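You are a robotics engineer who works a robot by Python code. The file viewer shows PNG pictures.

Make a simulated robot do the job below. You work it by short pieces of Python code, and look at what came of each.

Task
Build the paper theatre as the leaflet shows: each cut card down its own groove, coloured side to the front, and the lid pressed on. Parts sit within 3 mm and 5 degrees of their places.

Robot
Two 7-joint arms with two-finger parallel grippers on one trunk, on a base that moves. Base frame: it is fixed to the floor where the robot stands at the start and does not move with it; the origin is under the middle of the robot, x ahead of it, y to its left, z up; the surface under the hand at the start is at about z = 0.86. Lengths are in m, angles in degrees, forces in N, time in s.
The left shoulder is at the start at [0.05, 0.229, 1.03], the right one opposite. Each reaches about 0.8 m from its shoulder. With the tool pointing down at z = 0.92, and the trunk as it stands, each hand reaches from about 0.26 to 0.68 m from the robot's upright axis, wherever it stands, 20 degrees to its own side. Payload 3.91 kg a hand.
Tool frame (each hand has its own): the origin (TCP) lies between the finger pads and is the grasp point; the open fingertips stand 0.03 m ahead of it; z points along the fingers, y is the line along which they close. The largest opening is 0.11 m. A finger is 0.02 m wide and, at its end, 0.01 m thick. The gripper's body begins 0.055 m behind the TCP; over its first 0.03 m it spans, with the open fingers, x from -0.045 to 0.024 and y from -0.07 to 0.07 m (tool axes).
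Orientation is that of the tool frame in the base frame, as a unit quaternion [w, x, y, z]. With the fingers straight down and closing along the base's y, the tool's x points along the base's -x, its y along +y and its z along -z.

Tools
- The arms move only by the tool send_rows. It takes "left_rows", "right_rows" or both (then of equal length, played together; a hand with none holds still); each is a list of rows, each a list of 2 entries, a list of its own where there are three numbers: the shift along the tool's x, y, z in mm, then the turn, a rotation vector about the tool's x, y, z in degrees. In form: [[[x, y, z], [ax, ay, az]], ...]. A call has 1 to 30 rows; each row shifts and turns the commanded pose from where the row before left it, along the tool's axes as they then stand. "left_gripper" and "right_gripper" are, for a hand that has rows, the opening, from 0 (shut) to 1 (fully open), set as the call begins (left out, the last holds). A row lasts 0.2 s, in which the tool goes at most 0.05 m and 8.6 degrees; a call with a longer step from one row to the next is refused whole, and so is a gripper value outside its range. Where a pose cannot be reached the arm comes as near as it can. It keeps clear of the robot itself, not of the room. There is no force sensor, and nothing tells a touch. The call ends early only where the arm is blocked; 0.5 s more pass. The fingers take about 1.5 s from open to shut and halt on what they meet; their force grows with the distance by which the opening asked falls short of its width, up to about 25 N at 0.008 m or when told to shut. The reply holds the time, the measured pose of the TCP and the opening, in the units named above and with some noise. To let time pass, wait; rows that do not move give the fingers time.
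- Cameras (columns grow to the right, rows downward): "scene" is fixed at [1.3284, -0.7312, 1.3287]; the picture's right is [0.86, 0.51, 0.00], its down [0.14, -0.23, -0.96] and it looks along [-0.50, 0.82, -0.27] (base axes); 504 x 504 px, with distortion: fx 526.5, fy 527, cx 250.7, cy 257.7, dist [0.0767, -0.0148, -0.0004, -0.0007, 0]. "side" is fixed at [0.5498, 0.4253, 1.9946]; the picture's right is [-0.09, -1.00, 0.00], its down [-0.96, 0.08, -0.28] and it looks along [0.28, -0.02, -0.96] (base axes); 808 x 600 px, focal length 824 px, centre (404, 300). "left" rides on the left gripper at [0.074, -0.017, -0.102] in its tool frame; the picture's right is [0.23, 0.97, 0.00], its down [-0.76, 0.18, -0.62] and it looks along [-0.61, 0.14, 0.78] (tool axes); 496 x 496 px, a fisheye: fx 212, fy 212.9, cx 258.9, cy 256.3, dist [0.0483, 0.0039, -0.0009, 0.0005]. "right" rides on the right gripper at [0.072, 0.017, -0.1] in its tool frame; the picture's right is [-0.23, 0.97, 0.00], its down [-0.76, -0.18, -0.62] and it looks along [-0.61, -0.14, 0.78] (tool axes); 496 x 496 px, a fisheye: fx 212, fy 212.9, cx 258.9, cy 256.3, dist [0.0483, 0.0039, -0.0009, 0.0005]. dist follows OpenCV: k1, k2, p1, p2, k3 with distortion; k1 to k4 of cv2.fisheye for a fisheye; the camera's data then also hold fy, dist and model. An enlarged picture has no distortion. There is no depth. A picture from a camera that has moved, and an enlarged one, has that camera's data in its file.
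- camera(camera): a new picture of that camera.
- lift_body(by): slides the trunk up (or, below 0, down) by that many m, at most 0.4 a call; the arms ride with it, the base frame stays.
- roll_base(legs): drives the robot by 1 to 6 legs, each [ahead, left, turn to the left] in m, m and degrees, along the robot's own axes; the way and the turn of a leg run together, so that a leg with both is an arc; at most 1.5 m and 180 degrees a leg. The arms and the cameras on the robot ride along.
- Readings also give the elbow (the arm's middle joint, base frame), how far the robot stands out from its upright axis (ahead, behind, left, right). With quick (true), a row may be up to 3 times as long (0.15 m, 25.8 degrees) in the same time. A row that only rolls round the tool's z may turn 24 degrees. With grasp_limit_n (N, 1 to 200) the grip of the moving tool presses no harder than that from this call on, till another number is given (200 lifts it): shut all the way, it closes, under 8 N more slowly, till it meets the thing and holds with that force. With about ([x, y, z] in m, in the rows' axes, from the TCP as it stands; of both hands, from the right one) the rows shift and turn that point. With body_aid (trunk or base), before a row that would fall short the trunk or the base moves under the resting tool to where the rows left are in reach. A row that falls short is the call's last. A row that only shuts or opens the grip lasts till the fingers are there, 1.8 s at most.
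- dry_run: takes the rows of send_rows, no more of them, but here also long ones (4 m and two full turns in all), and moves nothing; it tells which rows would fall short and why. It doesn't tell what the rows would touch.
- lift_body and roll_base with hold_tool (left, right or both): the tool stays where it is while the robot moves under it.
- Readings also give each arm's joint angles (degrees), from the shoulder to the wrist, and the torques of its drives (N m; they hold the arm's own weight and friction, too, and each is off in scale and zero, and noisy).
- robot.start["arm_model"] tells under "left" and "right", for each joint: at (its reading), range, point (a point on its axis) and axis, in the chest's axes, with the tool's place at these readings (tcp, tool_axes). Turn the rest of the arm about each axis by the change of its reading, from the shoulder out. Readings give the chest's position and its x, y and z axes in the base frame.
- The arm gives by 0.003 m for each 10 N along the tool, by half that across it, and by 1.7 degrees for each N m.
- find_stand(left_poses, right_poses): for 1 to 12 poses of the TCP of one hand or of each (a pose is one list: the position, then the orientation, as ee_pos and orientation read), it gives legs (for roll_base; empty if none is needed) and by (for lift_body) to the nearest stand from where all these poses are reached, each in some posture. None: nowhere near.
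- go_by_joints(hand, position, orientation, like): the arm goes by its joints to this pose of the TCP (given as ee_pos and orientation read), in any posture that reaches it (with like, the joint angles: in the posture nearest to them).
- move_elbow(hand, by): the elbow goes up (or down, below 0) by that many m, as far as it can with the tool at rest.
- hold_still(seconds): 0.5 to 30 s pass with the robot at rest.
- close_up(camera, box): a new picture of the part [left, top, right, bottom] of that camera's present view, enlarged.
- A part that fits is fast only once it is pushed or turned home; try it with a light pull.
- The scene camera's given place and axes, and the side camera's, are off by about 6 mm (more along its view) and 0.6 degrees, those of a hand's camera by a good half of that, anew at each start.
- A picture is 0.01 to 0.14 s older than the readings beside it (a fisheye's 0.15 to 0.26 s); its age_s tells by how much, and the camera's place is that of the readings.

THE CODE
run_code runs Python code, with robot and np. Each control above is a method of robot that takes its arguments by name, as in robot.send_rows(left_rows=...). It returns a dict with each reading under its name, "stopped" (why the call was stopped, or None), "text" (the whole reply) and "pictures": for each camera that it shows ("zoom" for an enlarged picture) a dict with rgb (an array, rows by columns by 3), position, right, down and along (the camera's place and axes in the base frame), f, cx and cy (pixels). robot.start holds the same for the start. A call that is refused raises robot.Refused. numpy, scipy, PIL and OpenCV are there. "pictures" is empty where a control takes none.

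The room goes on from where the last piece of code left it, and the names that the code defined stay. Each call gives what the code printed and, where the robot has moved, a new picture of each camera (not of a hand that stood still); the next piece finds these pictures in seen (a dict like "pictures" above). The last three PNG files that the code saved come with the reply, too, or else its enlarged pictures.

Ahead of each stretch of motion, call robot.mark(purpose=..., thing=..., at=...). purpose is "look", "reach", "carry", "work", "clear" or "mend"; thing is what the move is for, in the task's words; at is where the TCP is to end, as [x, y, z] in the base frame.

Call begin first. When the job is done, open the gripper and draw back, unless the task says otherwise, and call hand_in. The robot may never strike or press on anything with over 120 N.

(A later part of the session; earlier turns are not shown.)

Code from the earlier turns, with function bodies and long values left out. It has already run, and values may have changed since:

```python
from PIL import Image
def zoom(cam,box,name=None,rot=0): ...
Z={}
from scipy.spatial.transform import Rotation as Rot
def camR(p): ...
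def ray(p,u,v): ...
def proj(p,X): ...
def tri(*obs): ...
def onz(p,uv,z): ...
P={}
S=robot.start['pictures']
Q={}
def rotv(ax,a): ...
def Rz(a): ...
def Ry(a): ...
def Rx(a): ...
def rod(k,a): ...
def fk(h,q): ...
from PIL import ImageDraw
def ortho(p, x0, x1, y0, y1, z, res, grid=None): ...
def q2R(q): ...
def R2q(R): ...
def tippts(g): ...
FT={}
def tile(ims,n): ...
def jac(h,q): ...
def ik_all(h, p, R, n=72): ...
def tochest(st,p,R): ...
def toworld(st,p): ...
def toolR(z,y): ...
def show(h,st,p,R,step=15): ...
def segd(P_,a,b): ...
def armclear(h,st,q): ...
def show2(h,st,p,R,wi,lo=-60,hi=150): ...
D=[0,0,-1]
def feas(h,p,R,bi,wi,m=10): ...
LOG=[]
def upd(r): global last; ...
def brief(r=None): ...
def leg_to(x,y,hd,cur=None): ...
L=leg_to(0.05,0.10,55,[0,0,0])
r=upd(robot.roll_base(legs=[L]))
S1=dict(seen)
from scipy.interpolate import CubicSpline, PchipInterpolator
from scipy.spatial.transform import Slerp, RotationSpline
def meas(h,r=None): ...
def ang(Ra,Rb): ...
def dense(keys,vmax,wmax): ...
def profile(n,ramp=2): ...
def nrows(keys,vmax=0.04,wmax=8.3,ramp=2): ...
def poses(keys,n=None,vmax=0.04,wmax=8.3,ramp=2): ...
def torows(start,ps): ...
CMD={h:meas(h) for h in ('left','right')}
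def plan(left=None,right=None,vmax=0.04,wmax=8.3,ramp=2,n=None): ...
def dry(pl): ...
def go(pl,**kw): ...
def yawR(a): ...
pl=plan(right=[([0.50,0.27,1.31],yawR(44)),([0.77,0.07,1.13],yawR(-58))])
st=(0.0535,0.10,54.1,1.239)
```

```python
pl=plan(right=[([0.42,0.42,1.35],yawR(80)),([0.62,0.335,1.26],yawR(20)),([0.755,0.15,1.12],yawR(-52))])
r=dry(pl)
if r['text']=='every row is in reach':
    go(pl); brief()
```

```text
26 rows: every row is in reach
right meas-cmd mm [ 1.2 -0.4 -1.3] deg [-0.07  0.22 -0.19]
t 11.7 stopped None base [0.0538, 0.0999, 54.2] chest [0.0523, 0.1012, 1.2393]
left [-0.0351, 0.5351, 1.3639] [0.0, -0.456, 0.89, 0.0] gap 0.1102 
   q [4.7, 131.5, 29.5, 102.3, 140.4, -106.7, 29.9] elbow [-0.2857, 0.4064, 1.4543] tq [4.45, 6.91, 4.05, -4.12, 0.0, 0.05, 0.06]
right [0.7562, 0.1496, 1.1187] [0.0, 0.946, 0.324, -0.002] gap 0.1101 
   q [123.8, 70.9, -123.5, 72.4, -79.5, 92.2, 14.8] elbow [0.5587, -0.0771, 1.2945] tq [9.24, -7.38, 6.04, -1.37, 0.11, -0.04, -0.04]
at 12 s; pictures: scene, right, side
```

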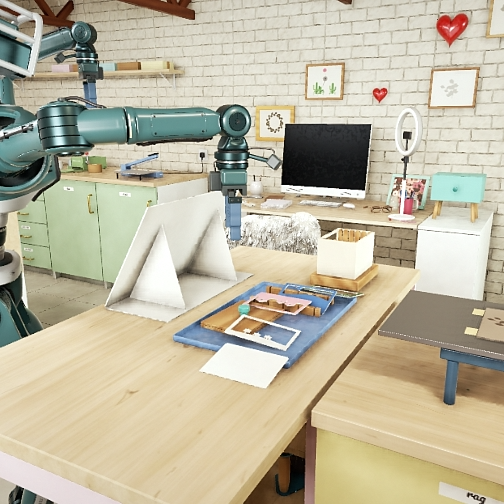

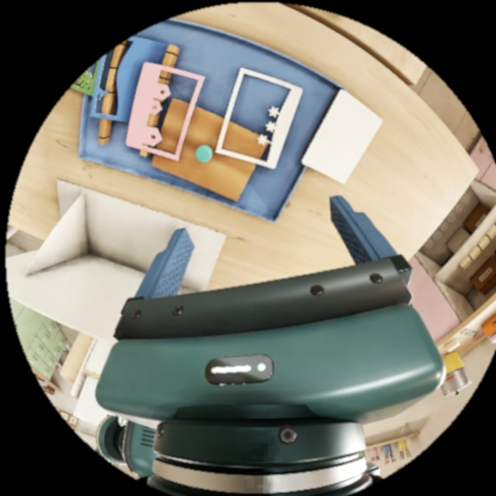

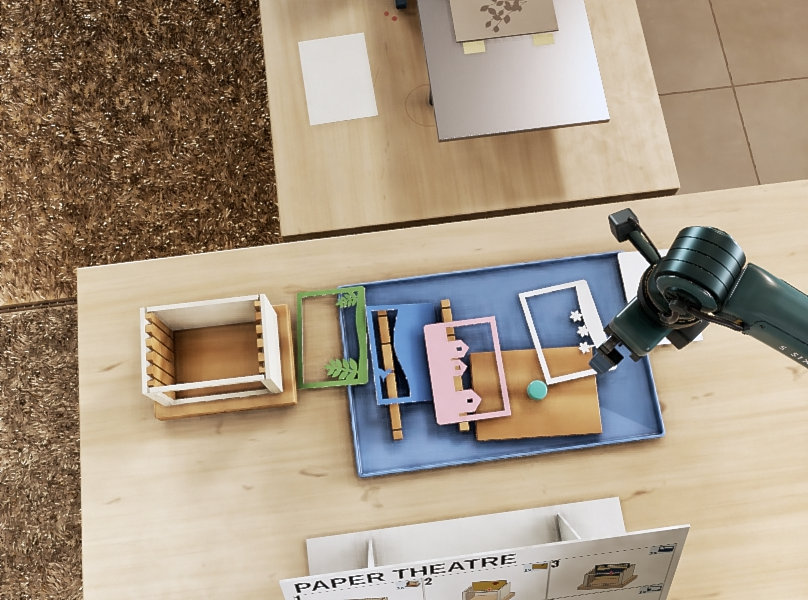

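```python
def zoom_at(cam,pts,margin=8,base=None,minsz=None):
    b=base or robot.camera(camera=cam)['pictures'][cam]
    uv=proj(b,np.array(pts)); lo=uv.min(0)-margin; hi=uv.max(0)+margin
    H,W=b['rgb'].shape[:2]
    if minsz:
        c=(lo+hi)/2; hs=np.maximum((hi-lo)/2,minsz/2); lo=c-hs; hi=c+hs
    box=[float(max(0,lo[0])),float(max(0,lo[1])),float(min(W,hi[0])),float(min(H,hi[1]))]
    z=zoom(cam,box); z['cam']=cam; z['stop']=len(LOG)-1
    return z
def over(z,pts=None,lines=None,scale=1,col=(255,0,0)):
    I=Image.fromarray(z['rgb']); 
    if scale!=1: I=I.resize((int(I.width*scale),int(I.height*scale)),Image.BICUBIC)
    d=ImageDraw.Draw(I)
    if pts is not None:
        for u,v in (proj(z,np.array(pts))+0.5)*scale-0.5: d.ellipse([u-2,v-2,u+2,v+2],outline=col)
    for l in (lines or []):
        uv=(proj(z,np.array(l))+0.5)*scale-0.5; d.line([tuple(x) for x in uv],fill=col,width=1)
    return I
def mountest(h):
    c=robot.camera(camera=h)['pictures'][h]
    for nm,(p,R) in (('meas',meas(h)),('cmd',CMD[h])): print(h,nm,(R.T@(c['position']-p)*1000).round(1),Rot.from_matrix(R.T@camR(c).T).as_rotvec(degrees=True).round(2))
mountest('right'); mountest('left')
sky0=[Q[k][0] for k in('sky_tf','sky_tn','sky_bn','sky_bf')]; fl0=[P[k][0] for k in('fl_tf','fl_tn','fl_bn','fl_bf')]; pk0=[P[k][0] for k in('pink_tf','pink_tn','pink_bn','pink_bf')]
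Z['r2_sky']=zoom_at('right',sky0); Z['r2_fl']=zoom_at('right',fl0); Z['r2_pk']=zoom_at('right',pk0)
Z['r2_lid']=zoom_at('right',[[0.67,0.147,0.87],[0.67,0.317,0.87],[0.79,0.31,0.87],[0.79,0.14,0.87]])
Z['r2_bl']=zoom_at('right',[P['bl_tf'][0],P['bl_tn'][0],P['bl_bf'][0]])
tile([over(Z['r2_sky'],sky0),over(Z['r2_fl'],fl0)],2).save('a.png')
tile([over(Z['r2_pk'],pk0),over(Z['r2_lid'])],2).save('b.png')
p,R=meas('right'); W=tippts(0.11)@R.T+p
Z['sc2_tip']=zoom_at('scene',W,minsz=84); Z['sd2_tip']=zoom_at('side',W[:2],minsz=100)
tile([over(Z['sc2_tip'],W),over(Z['sd2_tip'],W)],2).save('c.png')
for k in ['r2_sky','r2_fl','r2_pk','r2_lid','r2_bl']: print(k,Z[k]['f'],Z[k]['position'])
```

```text
right meas [  74.    16.7 -100. ] [-27.38 -34.57  98.59]
right cmd [ 75.   18.1 -98.4] [-27.48 -34.85  98.71]
left meas [  72.7  -15.5 -101.3] [-32.48 -25.73  73.81]
left cmd [  72.6  -15.  -101.2] [-32.48 -25.73  73.81]
r2_sky 523.3 [0.8253 0.1819 1.2184]
r2_fl 554.4 [0.8253 0.1819 1.2184]
r2_pk 436.3 [0.8253 0.1819 1.2184]
r2_lid 573.6 [0.8253 0.1819 1.2184]
r2_bl 296.0 [0.8253 0.1819 1.2184]
at 12 s; pictures: a.png, b.png, c.png
```

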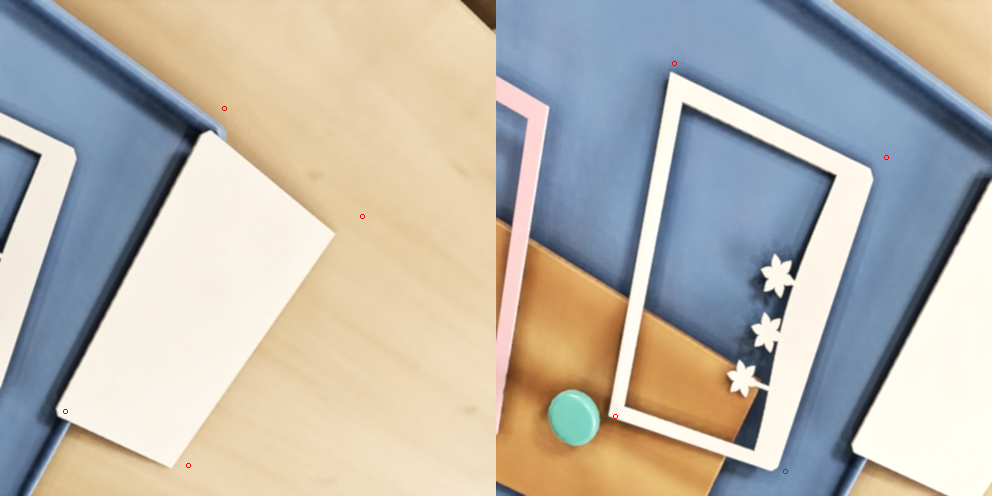

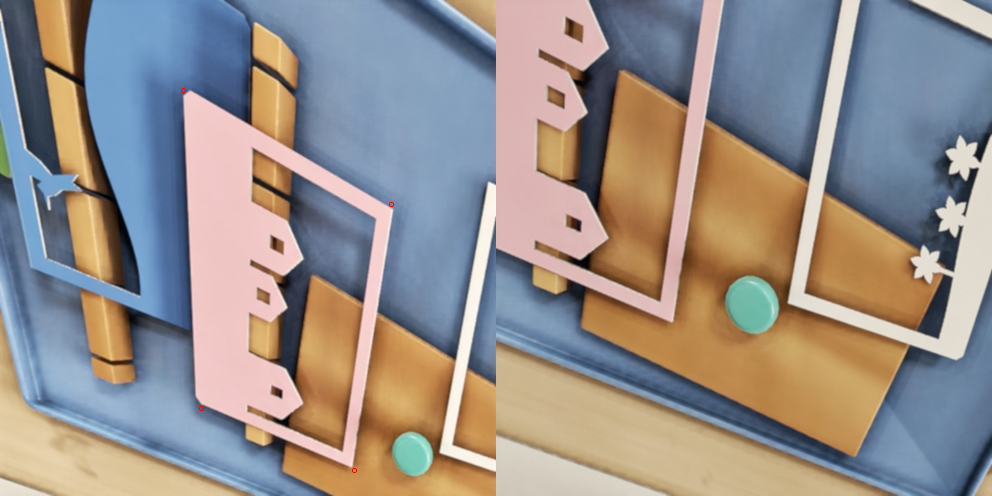

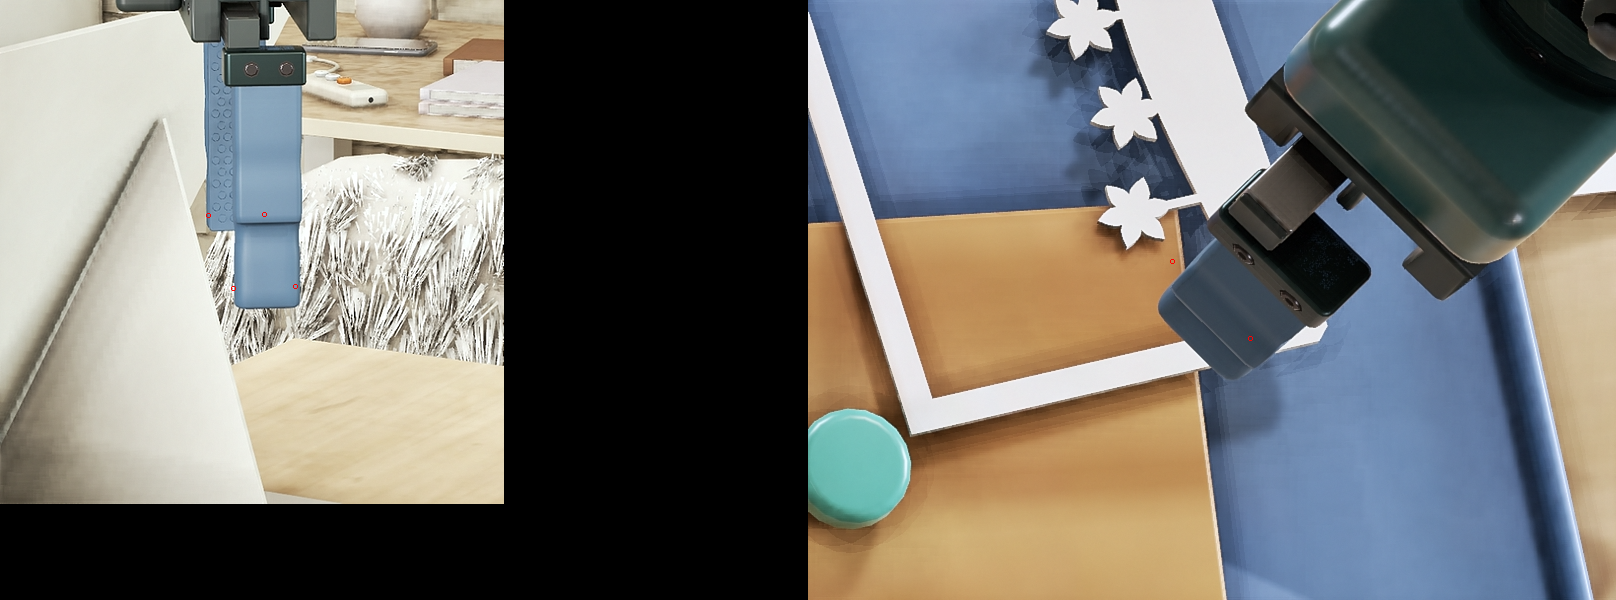

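```python
from scipy.optimize import least_squares
from scipy.ndimage import map_coordinates, gaussian_filter
def T_(p,R): T=np.eye(4); T[:3,:3]=R; T[:3,3]=p; return T
def dT(x): return T_(x[:3]*1e-3,Rot.from_rotvec(np.radians(x[3:6])).as_matrix())
def ap(T,X): return np.asarray(X)@T[:3,:3].T+T[:3,3]
inv=np.linalg.inv
# ---- variables: poses (T0, prior sigma) and scalars
POSE={}; SC={}; OBS=[]
def addpose(name,T,sp=50,sr=20): POSE[name]=dict(T0=T.copy(),x=np.zeros(6),s=np.r_[np.broadcast_to(sp,3),np.broadcast_to(sr,3)].astype(float))
def addsc(name,v,s): SC[name]=dict(v0=v,x=np.zeros(1),s=np.array([s],float))
def PT(name): return POSE[name]['T0']@dT(POSE[name]['x'])
def SV(name): return SC[name]['v0']+SC[name]['x'][0]
for c in ('scene','side'): addpose(c,T_(S[c]['position'],Rot.from_matrix(camR(S[c]).T).as_matrix()),[5,5,10],0.6)
for h,pos in (('left',[0.074,-0.017,-0.102]),('right',[0.072,0.017,-0.100])):
    Rm=Rot.from_matrix([q2R(l[h+'_orientation']).T@camR(s_[h]).T for l,s_ in ((robot.start,S),(LOG[1],S1))]).mean().as_matrix()
    addpose('X'+h,T_(pos,Rm),[3,3,6],0.4)
def tool(h,stop):
    nm='%s@%d'%(h,stop)
    if nm not in POSE:
        l=robot.start if stop<0 else LOG[stop]; addpose(nm,T_(*meas(h,l)),0.9,0.12)
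    return nm
def camchain(z): return [z['cam']] if z['cam'] in('scene','side') else [tool(z['cam'],z['stop']),'X'+z['cam']]
def chainT(ch):
    T=np.eye(4)
    for c in ch: T=T@PT(c)
    return T
def cal(z):
    T=chainT(camchain(z)); o=dict(z); o['position']=T[:3,3]; o['right'],o['down'],o['along']=T[:3,0],T[:3,1],T[:3,2]; return o
def ev(pt): return np.array(pt() if callable(pt) else pt,float)*1e-3      # model points in mm
def addpt(z,chain,pt,uv,s=1.5,tag=''): OBS.append(dict(z=z,cam=camchain(z),ch=chain,kind='p',pt=pt,uv=np.array(uv,float),s=s,tag=tag))
def resid(o,cache):
    def g(ch):
        T=np.eye(4)
        for c in ch:
            if c not in cache: cache[c]=PT(c)
            T=T@cache[c]
        return T
    T=inv(g(o['cam']))@g(o['ch']); z=o['z']
    if o['kind']=='p':
        c=ap(T,ev(o['pt'])); return (z['f']*c[:2]/c[2]+[z['cx'],z['cy']]-0.5-o['uv'])/o['s']
    a,b=ap(T,ev(o['pt'])); n=np.cross(a,b); n=n/np.hypot(n[0],n[1])
    d=np.c_[(o['uv']+0.5-[z['cx'],z['cy']]),np.full(len(o['uv']),z['f'])]
    return d@n/o['s']
def solve(free=None,obs=None,verbose=True,loss='soft_l1'):
    obs=OBS if obs is None else obs
    used=set(c for o in obs for c in o['cam']+o['ch'])
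    names=[n for n in POSE if n in used and (free is None or n in free)]+[n for n in SC if free is None or n in free]
    V=[POSE[n] if n in POSE else SC[n] for n in names]; idx=np.cumsum([0]+[len(v['x']) for v in V])
    obs=[o for o in obs if any(n in SC for n in names) or set(o['cam']+o['ch'])&set(names)]
    def setx(x):
        for v,i in zip(V,idx): v['x']=x[i:i+len(v['x'])].copy()
    def f(x):
        setx(x); cache={}
        return np.concatenate([resid(o,cache) for o in obs]+[v['x']/v['s'] for v in V])
    x0=np.concatenate([v['x'] for v in V]); ro=np.cumsum([0]+[2 if o['kind']=='p' else len(o['uv']) for o in obs])
    def J(x):
        setx(x); cache={}; r0=[resid(o,cache) for o in obs]; M=np.zeros((ro[-1]+len(x),len(x)))
        for n,v,i in zip(names,V,idx):
            sel=[k for k,o in enumerate(obs) if (n in SC and callable(o['pt'])) or n in o['cam'] or n in o['ch']]
            for j in range(len(v['x'])):
                v['x'][j]+=1e-4; c2=dict(cache); c2.pop(n,None)
                for k in sel: M[ro[k]:ro[k+1],i+j]=(resid(obs[k],c2)-r0[k])/1e-4
                v['x'][j]-=1e-4; M[ro[-1]+i+j,i+j]=1/v['s'][j]
        return M
    r=least_squares(f,x0,jac=J,loss=loss,f_scale=1.5,max_nfev=25,x_scale='jac',ftol=1e-5); setx(r.x)
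    C=np.linalg.pinv(r.jac.T@r.jac); sd=np.sqrt(np.diag(C))
    for n,v,i in zip(names,V,idx): v['sd']=sd[i:i+len(v['x'])]
    res=[resid(o,{}) for o in obs]
    if verbose:
        print('rms',np.sqrt(np.mean(np.concatenate(res)**2)).round(2),'n',len(obs))
        for o,e in zip(obs,res):
            if np.abs(e).max()>2.5: print('  big',o['tag'],(e*o['s']).round(1))
def rep(*names):
    for n in names:
        if n in SC: print(n,round(SV(n),2),SC[n].get('sd'))
        else:
            T=PT(n); print(n,'x',POSE[n]['x'].round(2),'sd',POSE[n].get('sd',np.zeros(6)).round(2),'pos',T[:3,3].round(4))
def findedge(z,chain,seg,w=6,t0=0.08,t1=0.92,pol=None,chan=None):
    zc=cal(z); a,b=proj(zc,ap(chainT(chain),ev(seg)))-0.5; Ln=np.linalg.norm(b-a)
    if Ln<12: return None
    t=(b-a)/Ln; nrm=np.array([-t[1],t[0]]); H,W=z['rgb'].shape[:2]
    pts=a+np.outer(np.linspace(t0,t1,int(np.clip(Ln/3,8,80))),b-a)
    pts=pts[(pts[:,0]>w+2)&(pts[:,0]<W-w-3)&(pts[:,1]>w+2)&(pts[:,1]<H-w-3)]
    if len(pts)<6: return None
    if 'sm' not in z: z['sm']=gaussian_filter(z['rgb'].astype(np.float32),(0.7,0.7,0))
    o=np.arange(-w-1,w+1.01,0.25); G=pts[:,None,:]+o[None,:,None]*nrm
    prof=np.stack([map_coordinates(z['sm'][:,:,c],[G[...,1],G[...,0]],order=1) for c in range(3)],-1)
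    gr=prof[:,4:]-prof[:,:-4]; oo=o[2:-2]
    m=np.linalg.norm(gr,axis=-1) if chan is None else np.abs(gr@np.array(chan,float))
    # best straight line through the gradient map
    sN=np.linspace(0,1,len(pts)); best=(-1,0,0); mm=np.minimum(m,np.percentile(m.max(1),70))
    for e0 in range(0,len(oo),2):
        for e1 in range(max(0,e0-24),min(len(oo),e0+25),2):
            sc_=mm[np.arange(len(pts)),np.round(e0+(e1-e0)*sN).astype(int)].sum()
            if sc_>best[0]: best=(sc_,e0,e1)
    e=best[1]+(best[2]-best[1])*sN; off=[]; wt=[]
    for i,k in enumerate(np.round(e).astype(int)):
        sl=slice(max(0,k-6),k+7); ww=np.maximum(m[i,sl]-0.5*m[i,sl].max(),0)+1e-9; off.append((oo[sl]*ww).sum()/ww.sum()); wt.append(m[i,sl].max())
    off=np.array(off); wt=np.array(wt); ok=wt>0.35*np.median(wt)
    for _ in range(3):
        c=np.polyfit(sN[ok],off[ok],1); e=off-np.polyval(c,sN); ok=ok&(np.abs(e)<max(0.4,2*np.median(np.abs(e[ok]))*1.48))
    if ok.sum()<5 or np.median(wt)<6: return None
    s0,s1=sN[ok].min(),sN[ok].max()
    return np.array([pts[0]+(pts[-1]-pts[0])*s+nrm*np.polyval(c,s) for s in (s0,s1)])
def addedge(z,chain,seg,s=0.8,tag='',**kw):
    uv=findedge(z,chain,seg,**kw)
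    if uv is None: print('  no edge',tag); return
    OBS.append(dict(z=z,cam=camchain(z),ch=chain,kind='l',pt=seg,uv=uv,s=s,tag=tag))
def drop(z=None,tag=None,kind=None):
    OBS[:]=[o for o in OBS if not((z is None or o['z'] is z) and (tag is None or o['tag'].startswith(tag)) and (kind is None or o['kind']==kind))]
def view(z,scale=1,extra=None):
    zc=cal(z); I=Image.fromarray(z['rgb'])
    if scale!=1: I=I.resize((int(I.width*scale),int(I.height*scale)),Image.BICUBIC)
    d=ImageDraw.Draw(I)
    for o in OBS:
        if o['z'] is z:
            uv=proj(zc,ap(chainT(o['ch']),ev(o['pt'])))*scale-0.5
            if o['kind']=='l': d.line([tuple(x) for x in uv],fill=(255,0,0))
            else: d.ellipse([uv[0,0]-2,uv[0,1]-2,uv[0,0]+2,uv[0,1]+2],outline=(255,0,0))
            for u,v in (np.atleast_2d(o['uv'])+0.5)*scale-0.5: d.line([(u-2,v),(u+2,v)],fill=(0,200,0)); d.line([(u,v-2),(u,v+2)],fill=(0,200,0))
    for l in (extra or []):
        uv=proj(zc,np.array(l))*scale-0.5; d.line([tuple(x) for x in uv],fill=(255,0,255))
    return I
for k,z in Z.items():
    if 'cam' not in z: z['cam']='side' if 'side' in k else 'scene'; z['stop']=-1
for (h,i),z in FT.items(): z['cam']=h; z['stop']=-1
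addsc('W',140,2); addsc('H',100,2); addsc('T',2.5,0.5); addsc('pw',9.7,0.5); addsc('tipz',30,0.3); addsc('pady',0,0.3)
def cardT(tl,tr,br,bl,up):   # corners on the upper face; tl->tr is +u
    u=(tr-tl)+(br-bl); u/=np.linalg.norm(u); v=(tl-bl)+(tr-br); v-=u*(v@u); v/=np.linalg.norm(v); n=np.cross(u,v)
    assert np.sign(n[2])==up
    return T_((tl+tr)/2-n*up*0.00125,np.array([u,v,n]).T)
def cp(su,sv,sn): return lambda:[su*SV('W')/2,-sv*SV('H'),sn*SV('T')/2]
g=lambda k:(P.get(k) or Q.get(k))[0]
addpose('sky',cardT(g('sky_tn'),g('sky_tf'),g('sky_bf'),g('sky_bn'),-1))
addpose('flower',cardT(g('fl_tf'),g('fl_tn'),g('fl_bn'),g('fl_bf'),-1))
addpose('pink',cardT(g('pink_tf'),g('pink_tn'),g('pink_bn'),g('pink_bf'),1))
addpose('blue',cardT(g('bl_tn'),g('bl_tf'),g('bl_bf'),g('bl_tn')+g('bl_bf')-g('bl_tf'),1))
addpose('green',cardT(g('gr_tn'),g('gr_tf'),g('gr_bf'),g('gr_tn')+g('gr_bf')-g('gr_tf'),1))
man=[('sky',-1,{(1,0):[('w_side',516,99),('w_scene',356,381),('r2_sky',335,234)],(-1,0):[('w_side',610,494),('w_scene',21,292),('r2_sky',171,467)],(1,1):[('w_side',243,119),('w_scene',473,228),('r2_sky',206,127)],(-1,1):[('w_side',328,522),('w_scene',157,153),('r2_sky',54,413)]}),
('flower',-1,{(-1,0):[('p_side',383,82),('c2_scene',447,226),('r2_fl',174,71)],(1,0):[('p_side',480,392),('c2_scene',214,160),('r2_fl',113,415)],(-1,1):[('p_side',612,33),('c2_scene',388,303),('r2_fl',379,172)],(1,1):[('p_side',719,339),('c2_scene',136,230),('r2_fl',281,473)]}),
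('pink',1,{(-1,0):[('p_side',299,159),('c2_scene',426,158),('r2_pk',393,208)],(1,0):[('p_side',356,497),('c2_scene',210,116),('r2_pk',352,466)],(-1,1):[('p_side',58,190),('c2_scene',491,106),('r2_pk',184,88)],(1,1):[('p_side',105,530),('c2_scene',285,69),('r2_pk',196,404)]}),
('blue',1,{(1,0):[('g_side',368,124),('r_scene',340,193)],(-1,0):[('g_side',414,519),('r_scene',41,144)],(1,1):[('g_side',636,112),('r_scene',256,328)],(-1,1):[('g_side',679,497)]}),
('green',1,{(1,0):[('g_side',92,72),('r_scene',497,208)],(-1,0):[('g_side',98,456),('r_scene',213,160)],(1,1):[('g_side',361,44),('r_scene',417,227)],(-1,1):[('g_side',377,434)]})]
man[3][2].pop((-1,1))
for nm,sn,dd in man:
    for (su,sv),l in dd.items():
        for k,u,v in l: addpt(Z[k],[nm],cp(su,sv,sn),(u,v),1.5 if sv==0 else 2.5,'m %s %s %d%d'%(nm,k,su,sv))
def tp(sx,sy,gap,yo=0): return lambda:[sx*SV('pw'),sy*(gap/2+SV('pady')+yo),SV('tipz')]
for (h,i),uvs in {('right',0):[(273,206),(329,315)],('right',1):[(211,216),(211,349)],('left',0):[(293,201),(294,336)],('left',1):[(279,197),(220,307)]}.items():
    for sx,uv in zip((1,-1),uvs): addpt(FT[h,i],[tool(h,-1)],tp(sx,2*i-1,110.1),uv,2,'tip %s%d'%(h,i))
addpt(Z['gr_r'],[tool('right',-1)],tp(1,-1,110.1,10),(135,402),3,'sc tip'); addpt(Z['gr_r'],[tool('right',-1)],tp(-1,-1,110.1),(190,402),3,'sc tip')
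addpt(Z['gr_r'],[tool('right',-1)],tp(1,1,110.1),(389,371),2,'sc tip'); addpt(Z['gr_r'],[tool('right',-1)],tp(-1,1,110.1),(421,374),2,'sc tip')
addpt(Z['gr_l'],[tool('left',-1)],tp(1,1,110.1),(326,399),2,'sc tip'); addpt(Z['gr_l'],[tool('left',-1)],tp(-1,1,110.1),(355,402),2,'sc tip'); addpt(Z['gr_l'],[tool('left',-1)],tp(-1,-1,110.1),(192,430),3,'sc tip')
addpt(Z['sc2_tip'],[tool('right',2)],tp(1,1,110.1,7),(298,308),3,'sc tip'); addpt(Z['sc2_tip'],[tool('right',2)],tp(-1,1,110.1,7),(235,309),3,'sc tip'); addpt(Z['sc2_tip'],[tool('right',2)],tp(-1,-1,110.1),(208,231),3,'sc tip')
addpt(Z['sd2_tip'],[tool('right',2)],tp(1,-1,110.1,10),(346,311),5,'sd tip'); addpt(Z['sd2_tip'],[tool('right',2)],tp(-1,-1,110.1,10),(421,385),5,'sd tip')
import time; t=time.time(); solve(); print(time.time()-t)
rep('scene','side','Xright','Xleft','sky','flower','pink','blue','green','W','H','T','pw','tipz','pady')
```

```text
rms 0.64 n 69
  big tip right1 [0.1 5.2]
0.8668410778045654
scene x [-1.07 -0.7  -5.84  0.18  0.01  0.21] sd [3.28 3.02 4.09 0.14 0.15 0.16] pos [ 1.3303 -0.7364  1.331 ]
side x [-0.05  1.17  4.27  0.23 -0.03  0.38] sd [3.49 3.53 4.35 0.21 0.2  0.18] pos [0.5499 0.4253 1.9902]
Xright x [-1.6   2.15 -9.55  0.22  0.87 -0.17] sd [0.91 0.73 1.   0.24 0.28 0.16] pos [ 0.0765  0.0164 -0.1088]
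Xleft x [-1.6  -0.07 -1.41 -0.03 -0.07  0.09] sd [1.12 1.03 1.   0.37 0.37 0.19] pos [ 0.0745 -0.0188 -0.1031]
sky x [-1.15 -2.11 -1.4   0.41 -0.12  0.19] sd [1.56 1.46 1.64 0.47 0.3  0.24] pos [ 0.8547 -0.0138  0.8593]
flower x [-0.17  1.   -3.41 -0.4   0.29  0.36] sd [1.41 1.42 1.64 0.62 0.42 0.26] pos [0.8075 0.224  0.8734]
pink x [-0.74 -0.46  3.55 -0.55 -0.22 -0.15] sd [1.33 1.55 1.67 0.68 0.47 0.27] pos [0.7722 0.2717 0.883 ]
blue x [ 1.75  1.09  4.55  0.31  0.47 -0.21] sd [1.55 1.89 2.07 0.75 0.44 0.28] pos [0.8013 0.4494 0.89  ]
green x [ 1.33 -2.87  5.7   0.41  0.77  0.52] sd [1.8  2.66 2.07 0.66 0.4  0.3 ] pos [0.8383 0.5514 0.8588]
W 138.98 [0.5989]
H 99.35 [0.5049]
T 2.5 [0.5]
pw 9.79 [0.144]
tipz 30.03 [0.2992]
pady 0.41 [0.3166]
at 12 s; pictures: none, as the robot has not moved
```

```python
def sky_grasp(tilt=3.0,u=-40,dz=0):
    T=PT('sky'); uu,vv,nn=T[:3,0],T[:3,1],T[:3,2]
    vh=np.array([vv[0],vv[1],0]); vh/=np.linalg.norm(vh)
    y=vh*np.cos(np.radians(tilt))+np.array([0,0,-1])*np.sin(np.radians(tilt)); R=toolR(np.cross(np.cross(vh,[0,0,-1.]),y),y)
    top=ap(T,np.array([u,0,SV('T')/2])*1e-3); c=ap(T,np.array([u,-SV('H')/2,0])*1e-3)
    # centre over the card; the low finger's outer tip corner at the height of the card's lowest edge + dz
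    p=c.copy(); low=p+R@np.array([0,0.065,0.03]); p=p-R[:,2]*((top[2]+dz-low[2])/-R[2,2])
    p+=R[:,1]*((c-p)@R[:,1])
    return p,R
p,R=sky_grasp(); print(p,R)
pl=plan(right=[(p+[-0.012,0.02,0.12],toolR(R[:,2],Rz(8)@R[:,1])),(p+[0,0,0.05],R)],vmax=0.03,wmax=6)
r=dry(pl)
if r['text']=='every row is in reach':
    go(pl); brief()
```

```text
[0.8129 0.0324 0.8914] [[ 0.9993  0.0383 -0.002 ]
 [ 0.0384 -0.9979  0.0523]
 [ 0.     -0.0523 -0.9986]]
10 rows: every row is in reach
right meas-cmd mm [1.1 0.9 0.2] deg [-0.02  0.28  0.22]
t 14.1 stopped None base [0.0538, 0.0999, 54.2] chest [0.051, 0.1018, 1.2379]
left [-0.0351, 0.5352, 1.3639] [0.0, -0.456, 0.89, 0.0] gap 0.1102 
   q [4.6, 131.6, 29.5, 102.0, 140.5, -106.9, 29.8] elbow [-0.2866, 0.4069, 1.4495] tq [4.36, 6.93, 3.8, -4.15, 0.03, 0.04, 0.06]
right [0.814, 0.0333, 0.9416] [-0.026, 0.999, 0.021, -0.003] gap 0.1101 
   q [96.3, 77.0, -123.8, 55.6, -69.3, 67.2, 25.6] elbow [0.5596, -0.098, 1.237] tq [8.21, -1.57, 4.54, -1.96, -0.01, -0.06, 0.04]
at 14 s; pictures: scene, right, side
```

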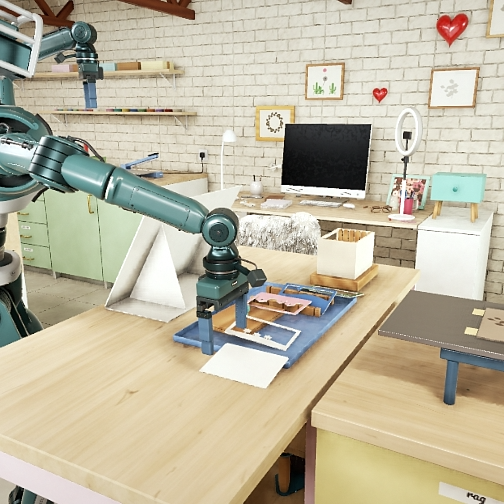

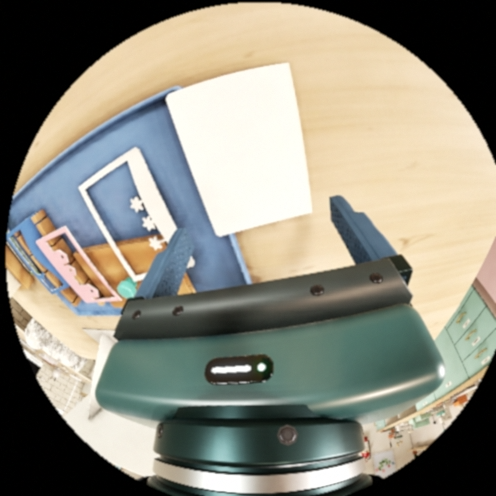

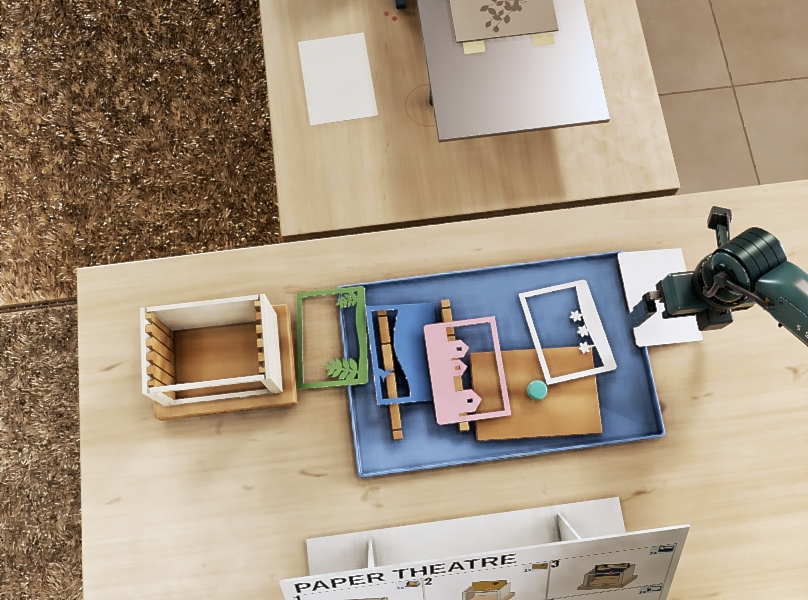

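```python
def now(cam):
    b=robot.camera(camera=cam)['pictures'][cam]; b['cam']=cam; b['stop']=len(LOG)-1; return b
def zat(cam,pts,margin=8,minsz=None):
    return zoom_at(cam,pts,margin,cal(now(cam)),minsz)
def seg(a,b): return lambda:[ev(a)*1e3,ev(b)*1e3]
def wp(chain,pt): return ap(chainT(chain),ev(pt))
def card_outline(z,chain,which='TBLR',w=6,s=0.8,tag='',face=False,**kw):
    # outer edges: of the face the camera sees (face=True), or the silhouette
    c=ap(inv(chainT(chain)),cal(z)['position'])*1e3; sn=np.sign(c[2])
    for e,(a,b,vis) in dict(T=((-1,0),(1,0),c[1]>0),B=((-1,1),(1,1),c[1]<-SV('H')),L=((-1,0),(-1,1),c[0]<-SV('W')/2),R=((1,0),(1,1),c[0]>SV('W')/2)).items():
        if e in which:
            k=-sn if (vis and not face) else sn
            addedge(z,chain,seg(cp(*a,k),cp(*b,k)),s=s,w=w,tag=tag+e,**kw)
cs=[wp(['sky'],cp(su,sv,-1)) for su,sv in ((1,0),(1,1),(-1,1),(-1,0))]
Z['r3_sky']=zat('right',cs,6); Z['r3_skyn']=zat('right',cs[2:],10)
tl=tool('right',3)
tips=[wp([tl],tp(sx,sy,110.1)) for sx in(1,-1) for sy in(1,-1)]
Z['sc3']=zat('scene',cs+tips,6); Z['sd3']=zat('side',cs,10)
for k in ('r3_sky','r3_skyn','r2_sky','w_side','sd3'): card_outline(Z[k],['sky'],tag='sky %s '%k,w=8)
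drop(tag='m sky r2'); drop(tag='m sky w_side')
solve()
tile([view(Z['r3_sky']),view(Z['r3_skyn'])],2).save('a.png')
view(Z['sc3'],2,extra=[[tips[0],tips[2]],[tips[1],tips[3]],cs+cs[:1]]).save('b.png')
rep('Xright','sky',tl,'W','H','T')
```

```text
no edge sky r3_skyn T
  no edge sky r3_skyn B
  no edge sky r3_skyn R
  no edge sky sd3 T
rms 0.67 n 77
  big sky r3_sky L [2.  0.3]
Xright x [ -0.93   2.05 -10.05   0.16   0.65  -0.15] sd [0.72 0.65 0.96 0.21 0.22 0.14] pos [ 0.0768  0.0172 -0.1091]
sky x [-0.01 -3.86 -1.15  0.27 -0.16  0.02] sd [0.94 1.04 1.19 0.29 0.23 0.15] pos [ 0.8557 -0.012   0.8593]
right@3 x [-0.5   1.15 -0.32  0.02 -0.03  0.07] sd [0.79 0.94 0.77 0.12 0.12 0.12] pos [0.8136 0.0321 0.9419]
W 138.71 [0.501]
H 99.34 [0.4156]
T 2.11 [0.4906]
at 14 s; pictures: a.png, b.png
```

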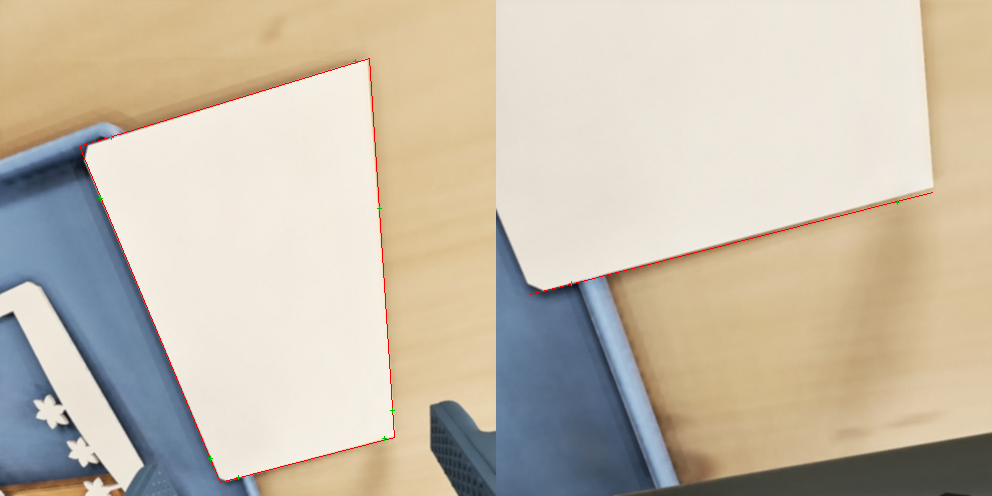

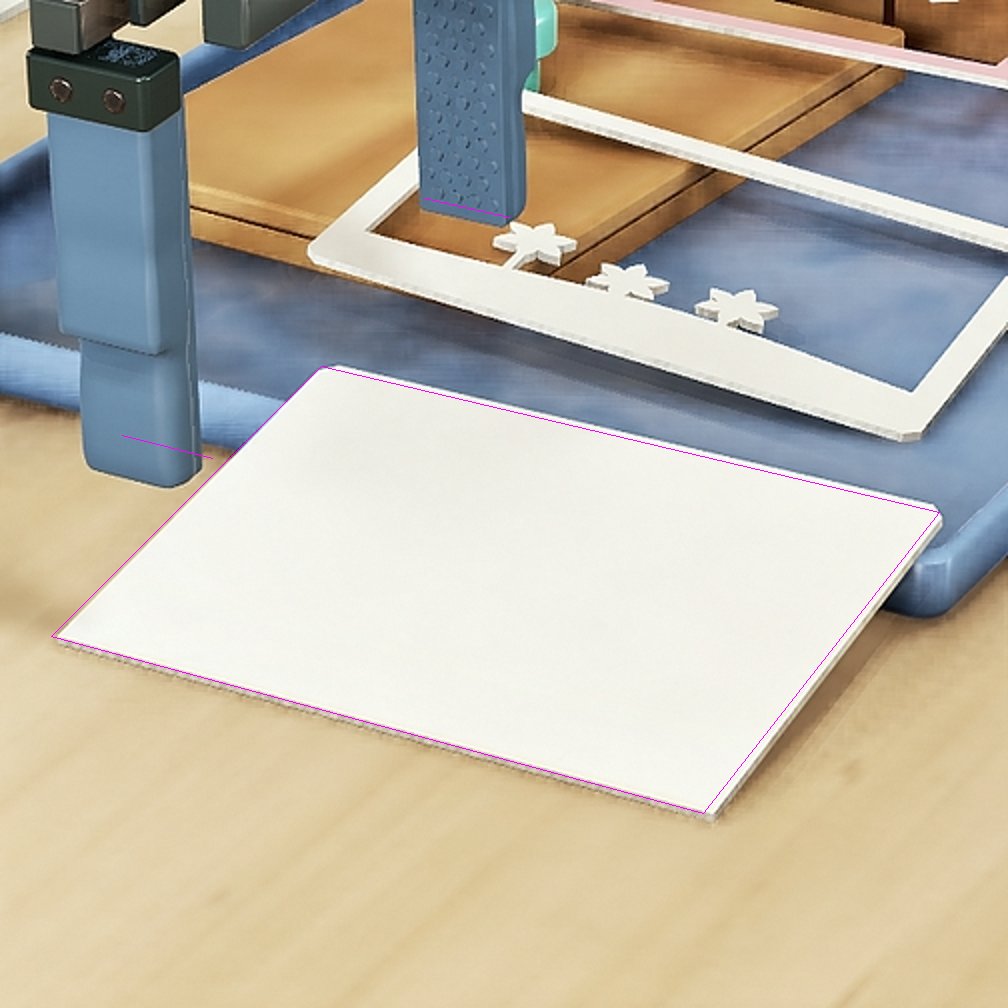

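```python
z=Z['sc3']
addpt(z,[tl],tp(-1,-1,110.1),(419/2-.25,209/2-.25),1,'sc3 tip'); addpt(z,[tl],tp(1,-1,110.1),(508/2-.25,229/2-.25),1,'sc3 tip')
addpt(z,[tl],tp(-1,1,110.1,9.5),(86/2,470/2),2,'sc3 tip'); addpt(z,[tl],tp(1,1,110.1),(204/2,473/2),1.5,'sc3 tip')
card_outline(z,['sky'],tag='sky sc3 ',face=True,w=4); drop(tag='m sky w_scene')
drop(tag='sky r3_skyn'); drop(tag='sky r3_sky L'); card_outline(Z['r3_skyn'],['sky'],'L',face=True,tag='sky r3_skyn ',w=4)
for k in ('p_side','c2_scene','r2_fl'): card_outline(Z[k],['flower'],tag='flower %s '%k,w=4,face=(k=='c2_scene'),s=1)
for k in ('p_side','c2_scene','r2_pk'): card_outline(Z[k],['pink'],tag='pink %s '%k,w=4,face=True,s=1)
solve()
rep('scene','side','Xright','sky',tl,'right@2','W','H','T','pady','tipz')
tips=[wp([tl],tp(sx,sy,110.1)) for sx in(1,-1) for sy in(1,-1)]
view(Z['sc3'],2,extra=[[tips[0],tips[2]],[tips[1],tips[3]]]).save('b.png')
Tt=inv(PT(tl))@PT('sky'); print('card in tool',Tt[:3,3]*1e3,Rot.from_matrix(Tt[:3,:3]).as_rotvec(degrees=True))
```

```text
rms 0.87 n 104
  big tip right0 [ 2.1 -7. ]
  big tip right0 [ 2.6 -5.3]
  big sky r3_skyn L [2.5 0.9]
scene x [ 0.74  0.46 -1.93  0.33 -0.05 -0.09] sd [2.83 2.48 3.22 0.12 0.14 0.14] pos [ 1.3301 -0.7325  1.3288]
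side x [ 0.73  1.97  0.87  0.28 -0.17  0.17] sd [3.2  3.32 3.64 0.18 0.16 0.15] pos [0.5481 0.4247 1.9932]
Xright x [ -1.5    2.32 -13.01  -0.07   0.82  -0.25] sd [0.72 0.69 0.88 0.21 0.22 0.17] pos [ 0.0785  0.017  -0.1116]
sky x [ 0.92 -3.71 -3.    0.68 -0.25 -0.13] sd [0.95 1.01 1.02 0.23 0.18 0.15] pos [ 0.8567 -0.0124  0.8611]
right@3 x [-0.58  1.08 -0.25 -0.04 -0.09  0.08] sd [0.78 0.89 0.75 0.12 0.13 0.12] pos [0.8135 0.0322 0.9418]
right@2 x [ 0.11 -0.23 -0.36  0.05  0.06 -0.7 ] sd [0.66 0.78 0.66 0.12 0.12 0.19] pos [0.7561 0.1499 1.1191]
W 138.97 [0.4689]
H 100.02 [0.3609]
T 1.79 [0.4982]
pady 1.33 [0.3183]
tipz 30.03 [0.2993]
card in tool [41.8663 50.3526 77.8972] [ 6.4758  0.407  -0.2118]
at 14 s; pictures: b.png
```

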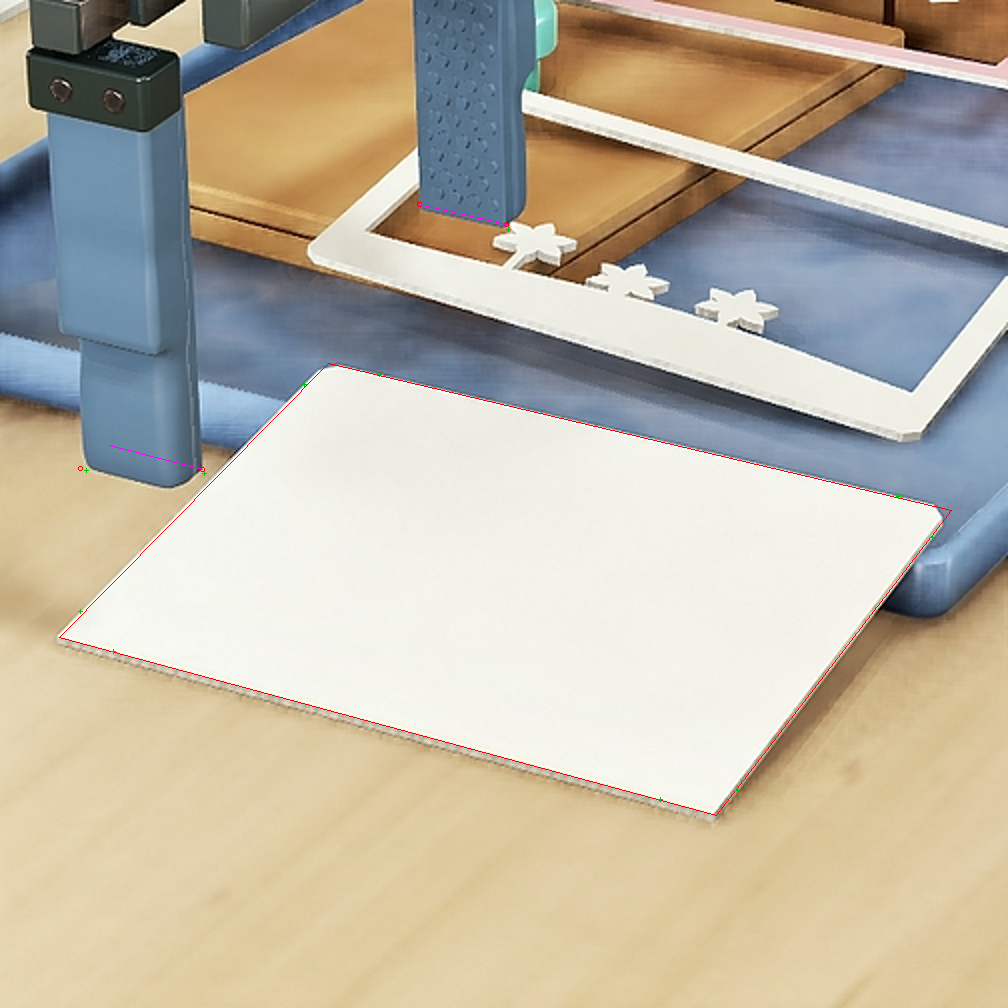

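```python
for stop,c in ((-1,S['right']),(1,S1['right']),(2,Z['r2_sky']),(3,Z['r3_sky'])):
    p,R=meas('right',robot.start if stop<0 else LOG[stop]); print(stop,(R.T@(c['position']-p)*1000).round(1),Rot.from_matrix(R.T@camR(c).T).as_rotvec(degrees=True).round(2))
for c in ('left','right','scene','side'): addsc('f'+c,0,1e-3)
def resid(o,cache):
    def g(ch):
        T=np.eye(4)
        for c in ch:
            if c not in cache: cache[c]=PT(c)
            T=T@cache[c]
        return T
    T=inv(g(o['cam']))@g(o['ch']); z=o['z']; f=z['f']*(1+SV('f'+z['cam'])/100)
    if o['kind']=='p':
        c=ap(T,ev(o['pt'])); return (f*c[:2]/c[2]+[z['cx'],z['cy']]-0.5-o['uv'])/o['s']
    a,b=ap(T,ev(o['pt'])); n=np.cross(a,b); n=n/np.hypot(n[0],n[1])
    d=np.c_[(o['uv']+0.5-[z['cx'],z['cy']]),np.full(len(o['uv']),f)]
    return d@n/o['s']
SC['pady']['s'][:]=1.5; SC['tipz']['s'][:]=1.0
solve(); rep('Xright','Xleft','right@2','right@3','W','H','T','pady','tipz','pw')
Tt=inv(PT(tl))@PT('sky'); print('card in tool',Tt[:3,3]*1e3)
for c in ('left','right','scene','side'): SC['f'+c]['s'][:]=2
solve(); rep('Xright','Xleft','right@2','right@3','W','H','T','pady','tipz','pw','fright','fleft','fscene','fside')
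Tt=inv(PT(tl))@PT('sky'); print('card in tool',Tt[:3,3]*1e3)
tile([view(Z['r2_sky']),view(Z['r2_fl']),view(Z['r2_pk']),view(FT['right',0])],2).save('a.png')
```

```text
-1 [  70.3   19.4 -100.1] [-27.42 -34.64  98.73]
1 [  71.2   16.6 -100.6] [-27.47 -34.57  98.71]
2 [  74.    16.7 -100. ] [-27.38 -34.57  98.59]
3 [ 70.4  17.  -99.9] [-27.2  -34.58  98.93]
rms 0.85 n 104
  big tip right0 [ 1.3 -6. ]
  big sky r3_skyn L [2.2 0.7]
Xright x [ -1.36   2.14 -13.72  -0.09   0.78  -0.2 ] sd [0.71 0.88 1.12 0.21 0.21 0.17] pos [ 0.079   0.0172 -0.1121]
Xleft x [-1.59  0.22 -4.88 -0.06 -0.08  0.09] sd [1.15 1.17 1.23 0.37 0.37 0.19] pos [ 0.0764 -0.0192 -0.1059]
right@2 x [ 0.24 -0.27 -0.51  0.06  0.07 -0.72] sd [0.67 0.78 0.67 0.12 0.12 0.18] pos [0.7562 0.15   1.1192]
right@3 x [-0.47  1.09 -0.   -0.06 -0.09  0.08] sd [0.77 0.9  0.74 0.12 0.13 0.12] pos [0.8136 0.0322 0.9415]
W 139.34 [0.4703]
H 100.29 [0.3618]
T 1.8 [0.4964]
pady 1.76 [0.3198]
tipz 30.35 [0.9781]
pw 10.1 [0.1422]
card in tool [42.1878 50.6739 78.0495]
rms 0.85 n 104
  big tip right0 [ 1.3 -6. ]
  big sky r3_skyn L [2.3 0.8]
Xright x [ -1.31   2.11 -13.4   -0.11   0.77  -0.21] sd [0.72 0.89 1.35 0.21 0.22 0.18] pos [ 0.0788  0.0173 -0.1118]
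Xleft x [-1.62  0.24 -3.79 -0.06 -0.08  0.09] sd [1.15 1.16 2.97 0.37 0.37 0.19] pos [ 0.0757 -0.0191 -0.1051]
right@2 x [ 0.21 -0.3  -0.48  0.06  0.06 -0.7 ] sd [0.68 0.8  0.68 0.12 0.12 0.19] pos [0.7562 0.15   1.1192]
right@3 x [-0.42  1.12 -0.03 -0.06 -0.09  0.08] sd [0.77 0.91 0.75 0.12 0.13 0.12] pos [0.8136 0.0322 0.9416]
W 139.36 [0.498]
H 100.32 [0.3806]
T 1.83 [0.5027]
pady 1.78 [0.3285]
tipz 30.32 [0.975]
pw 10.09 [0.1428]
fright -0.25 [0.516]
fleft -0.75 [1.8243]
fscene -0.03 [0.6586]
fside -0.02 [0.8185]
card in tool [42.1369 50.6686 78.0753]
at 14 s; pictures: a.png
```

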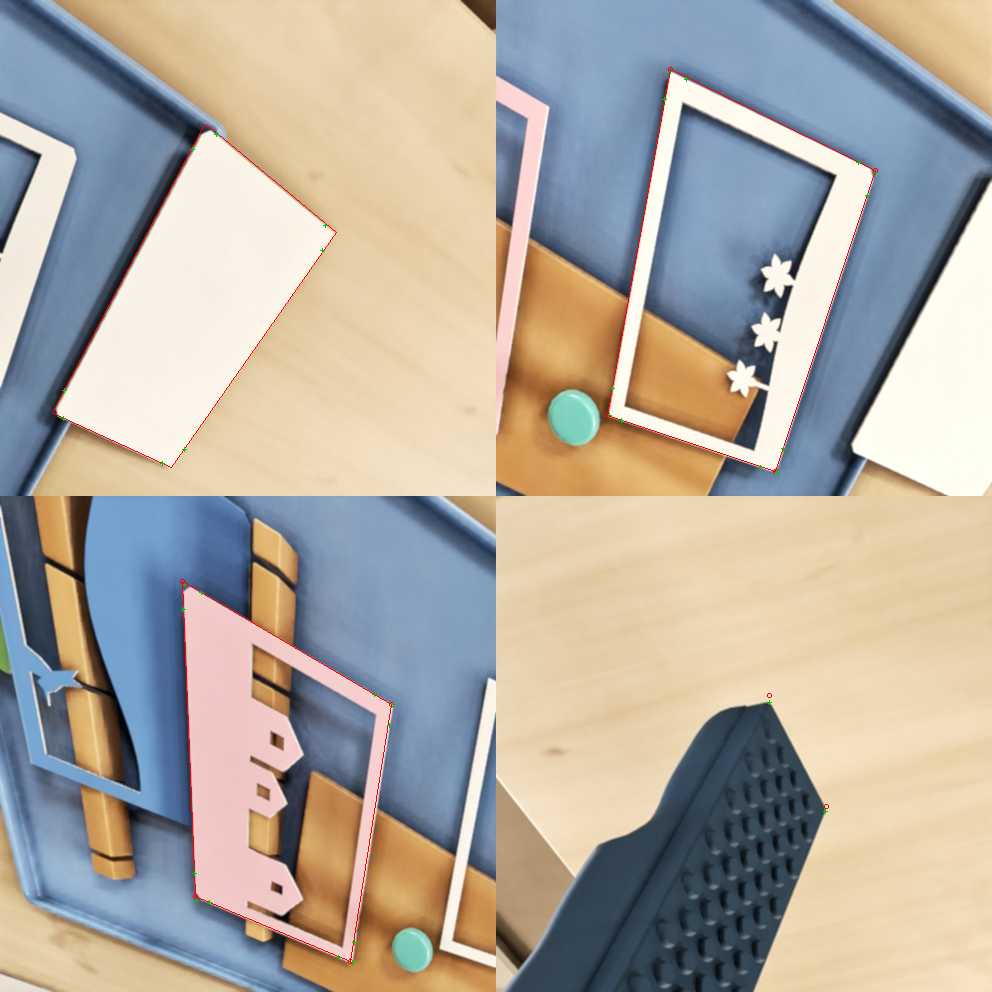

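```python
for c in ('left','right','scene','side'): SC['f'+c]['s'][:]=1e-3; SC['f'+c]['x'][:]=0
SC['pady']['s'][:]=0.7; SC['tipz']['s'][:]=0.3
addpose('right@2lag',PT('right@2'),3,1.0)
for o in OBS:
    if o['cam'][0]=='right@2': o['cam']=['right@2lag','Xright']
drop(tag='sky r3_')
r=upd(robot.hold_still(seconds=0.5)); brief()
Z['r4_sky']=zat('right',cs,6); Z['r4_skyn']=zat('right',cs[2:],10); Z['r4_skyf']=zat('right',cs[:2],10)
tl=tool('right',4)
for o in OBS:
    if o['ch']==['right@3']: o['ch']=[tl]
card_outline(Z['r4_sky'],['sky'],'TBR',tag='sky r4 ',w=8,face=True); card_outline(Z['r4_sky'],['sky'],'L',tag='sky r4 ',w=8,face=True,s=1.5)
card_outline(Z['r4_skyf'],['sky'],'R',tag='sky r4f ',w=10,face=True)
solve(); rep('scene','side','Xright','Xleft','right@2lag',tl,'sky','W','H','T','pady','tipz','pw')
Tt=inv(PT(tl))@PT('sky'); print('card in tool',Tt[:3,3]*1e3,Rot.from_matrix(Tt[:3,:3]).as_rotvec(degrees=True))
tile([view(Z['r4_sky']),view(Z['r4_skyf'])],2).save('a.png')
```

```text
t 14.6 stopped None base [0.0538, 0.0999, 54.2] chest [0.051, 0.1018, 1.2379]
left [-0.0351, 0.5352, 1.3639] [0.0, -0.456, 0.89, 0.0] gap 0.1102 
   q [4.6, 131.6, 29.5, 102.0, 140.5, -106.9, 29.8] elbow [-0.2866, 0.4069, 1.4495] tq [4.29, 6.93, 3.92, -4.29, 0.06, 0.04, 0.07]
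right [0.8141, 0.0333, 0.9419] [-0.026, 0.999, 0.021, -0.002] gap 0.1101 
   q [96.4, 77.0, -123.8, 55.7, -69.5, 67.2, 25.6] elbow [0.5596, -0.098, 1.237] tq [8.32, -0.95, 4.66, -1.91, 0.02, -0.04, 0.01]
rms 0.6 n 105
scene x [ 2.59  0.65 -0.24  0.35 -0.15 -0.12] sd [2.68 2.5  3.09 0.12 0.14 0.13] pos [ 1.3308 -0.7302  1.3281]
side x [ 0.61 -1.97 -4.38 -0.01 -0.29 -0.01] sd [3.09 3.13 3.79 0.18 0.16 0.14] pos [0.5504 0.4246 1.9994]
Xright x [ -0.04   2.3  -10.72   0.2    0.34   0.  ] sd [0.88 0.87 0.88 0.3  0.27 0.16] pos [ 0.0768  0.0181 -0.1098]
Xleft x [-1.58  0.07 -2.68 -0.05 -0.08  0.09] sd [1.13 1.03 0.94 0.37 0.37 0.19] pos [ 0.0752 -0.0189 -0.1041]
right@2lag x [ 0.81 -3.44 -2.59 -0.46 -0.27 -0.66] sd [1.53 1.31 1.01 0.33 0.41 0.15] pos [0.7547 0.1532 1.1218]
right@4 x [-0.43  0.65  0.26 -0.02  0.01 -0.04] sd [0.77 0.84 0.76 0.11 0.12 0.11] pos [0.8137 0.0326 0.9416]
sky x [ 0.33 -4.89 -2.92  0.61 -0.44 -0.25] sd [0.89 0.91 0.99 0.21 0.18 0.14] pos [ 0.856  -0.0112  0.8612]
W 139.44 [0.4618]
H 100.32 [0.3587]
T 1.78 [0.499]
pady 0.87 [0.293]
tipz 30.03 [0.2995]
pw 9.92 [0.1241]
card in tool [40.6402 49.7307 77.7761] [ 6.3774  0.0147 -0.2117]
at 15 s; pictures: scene, side, a.png
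```

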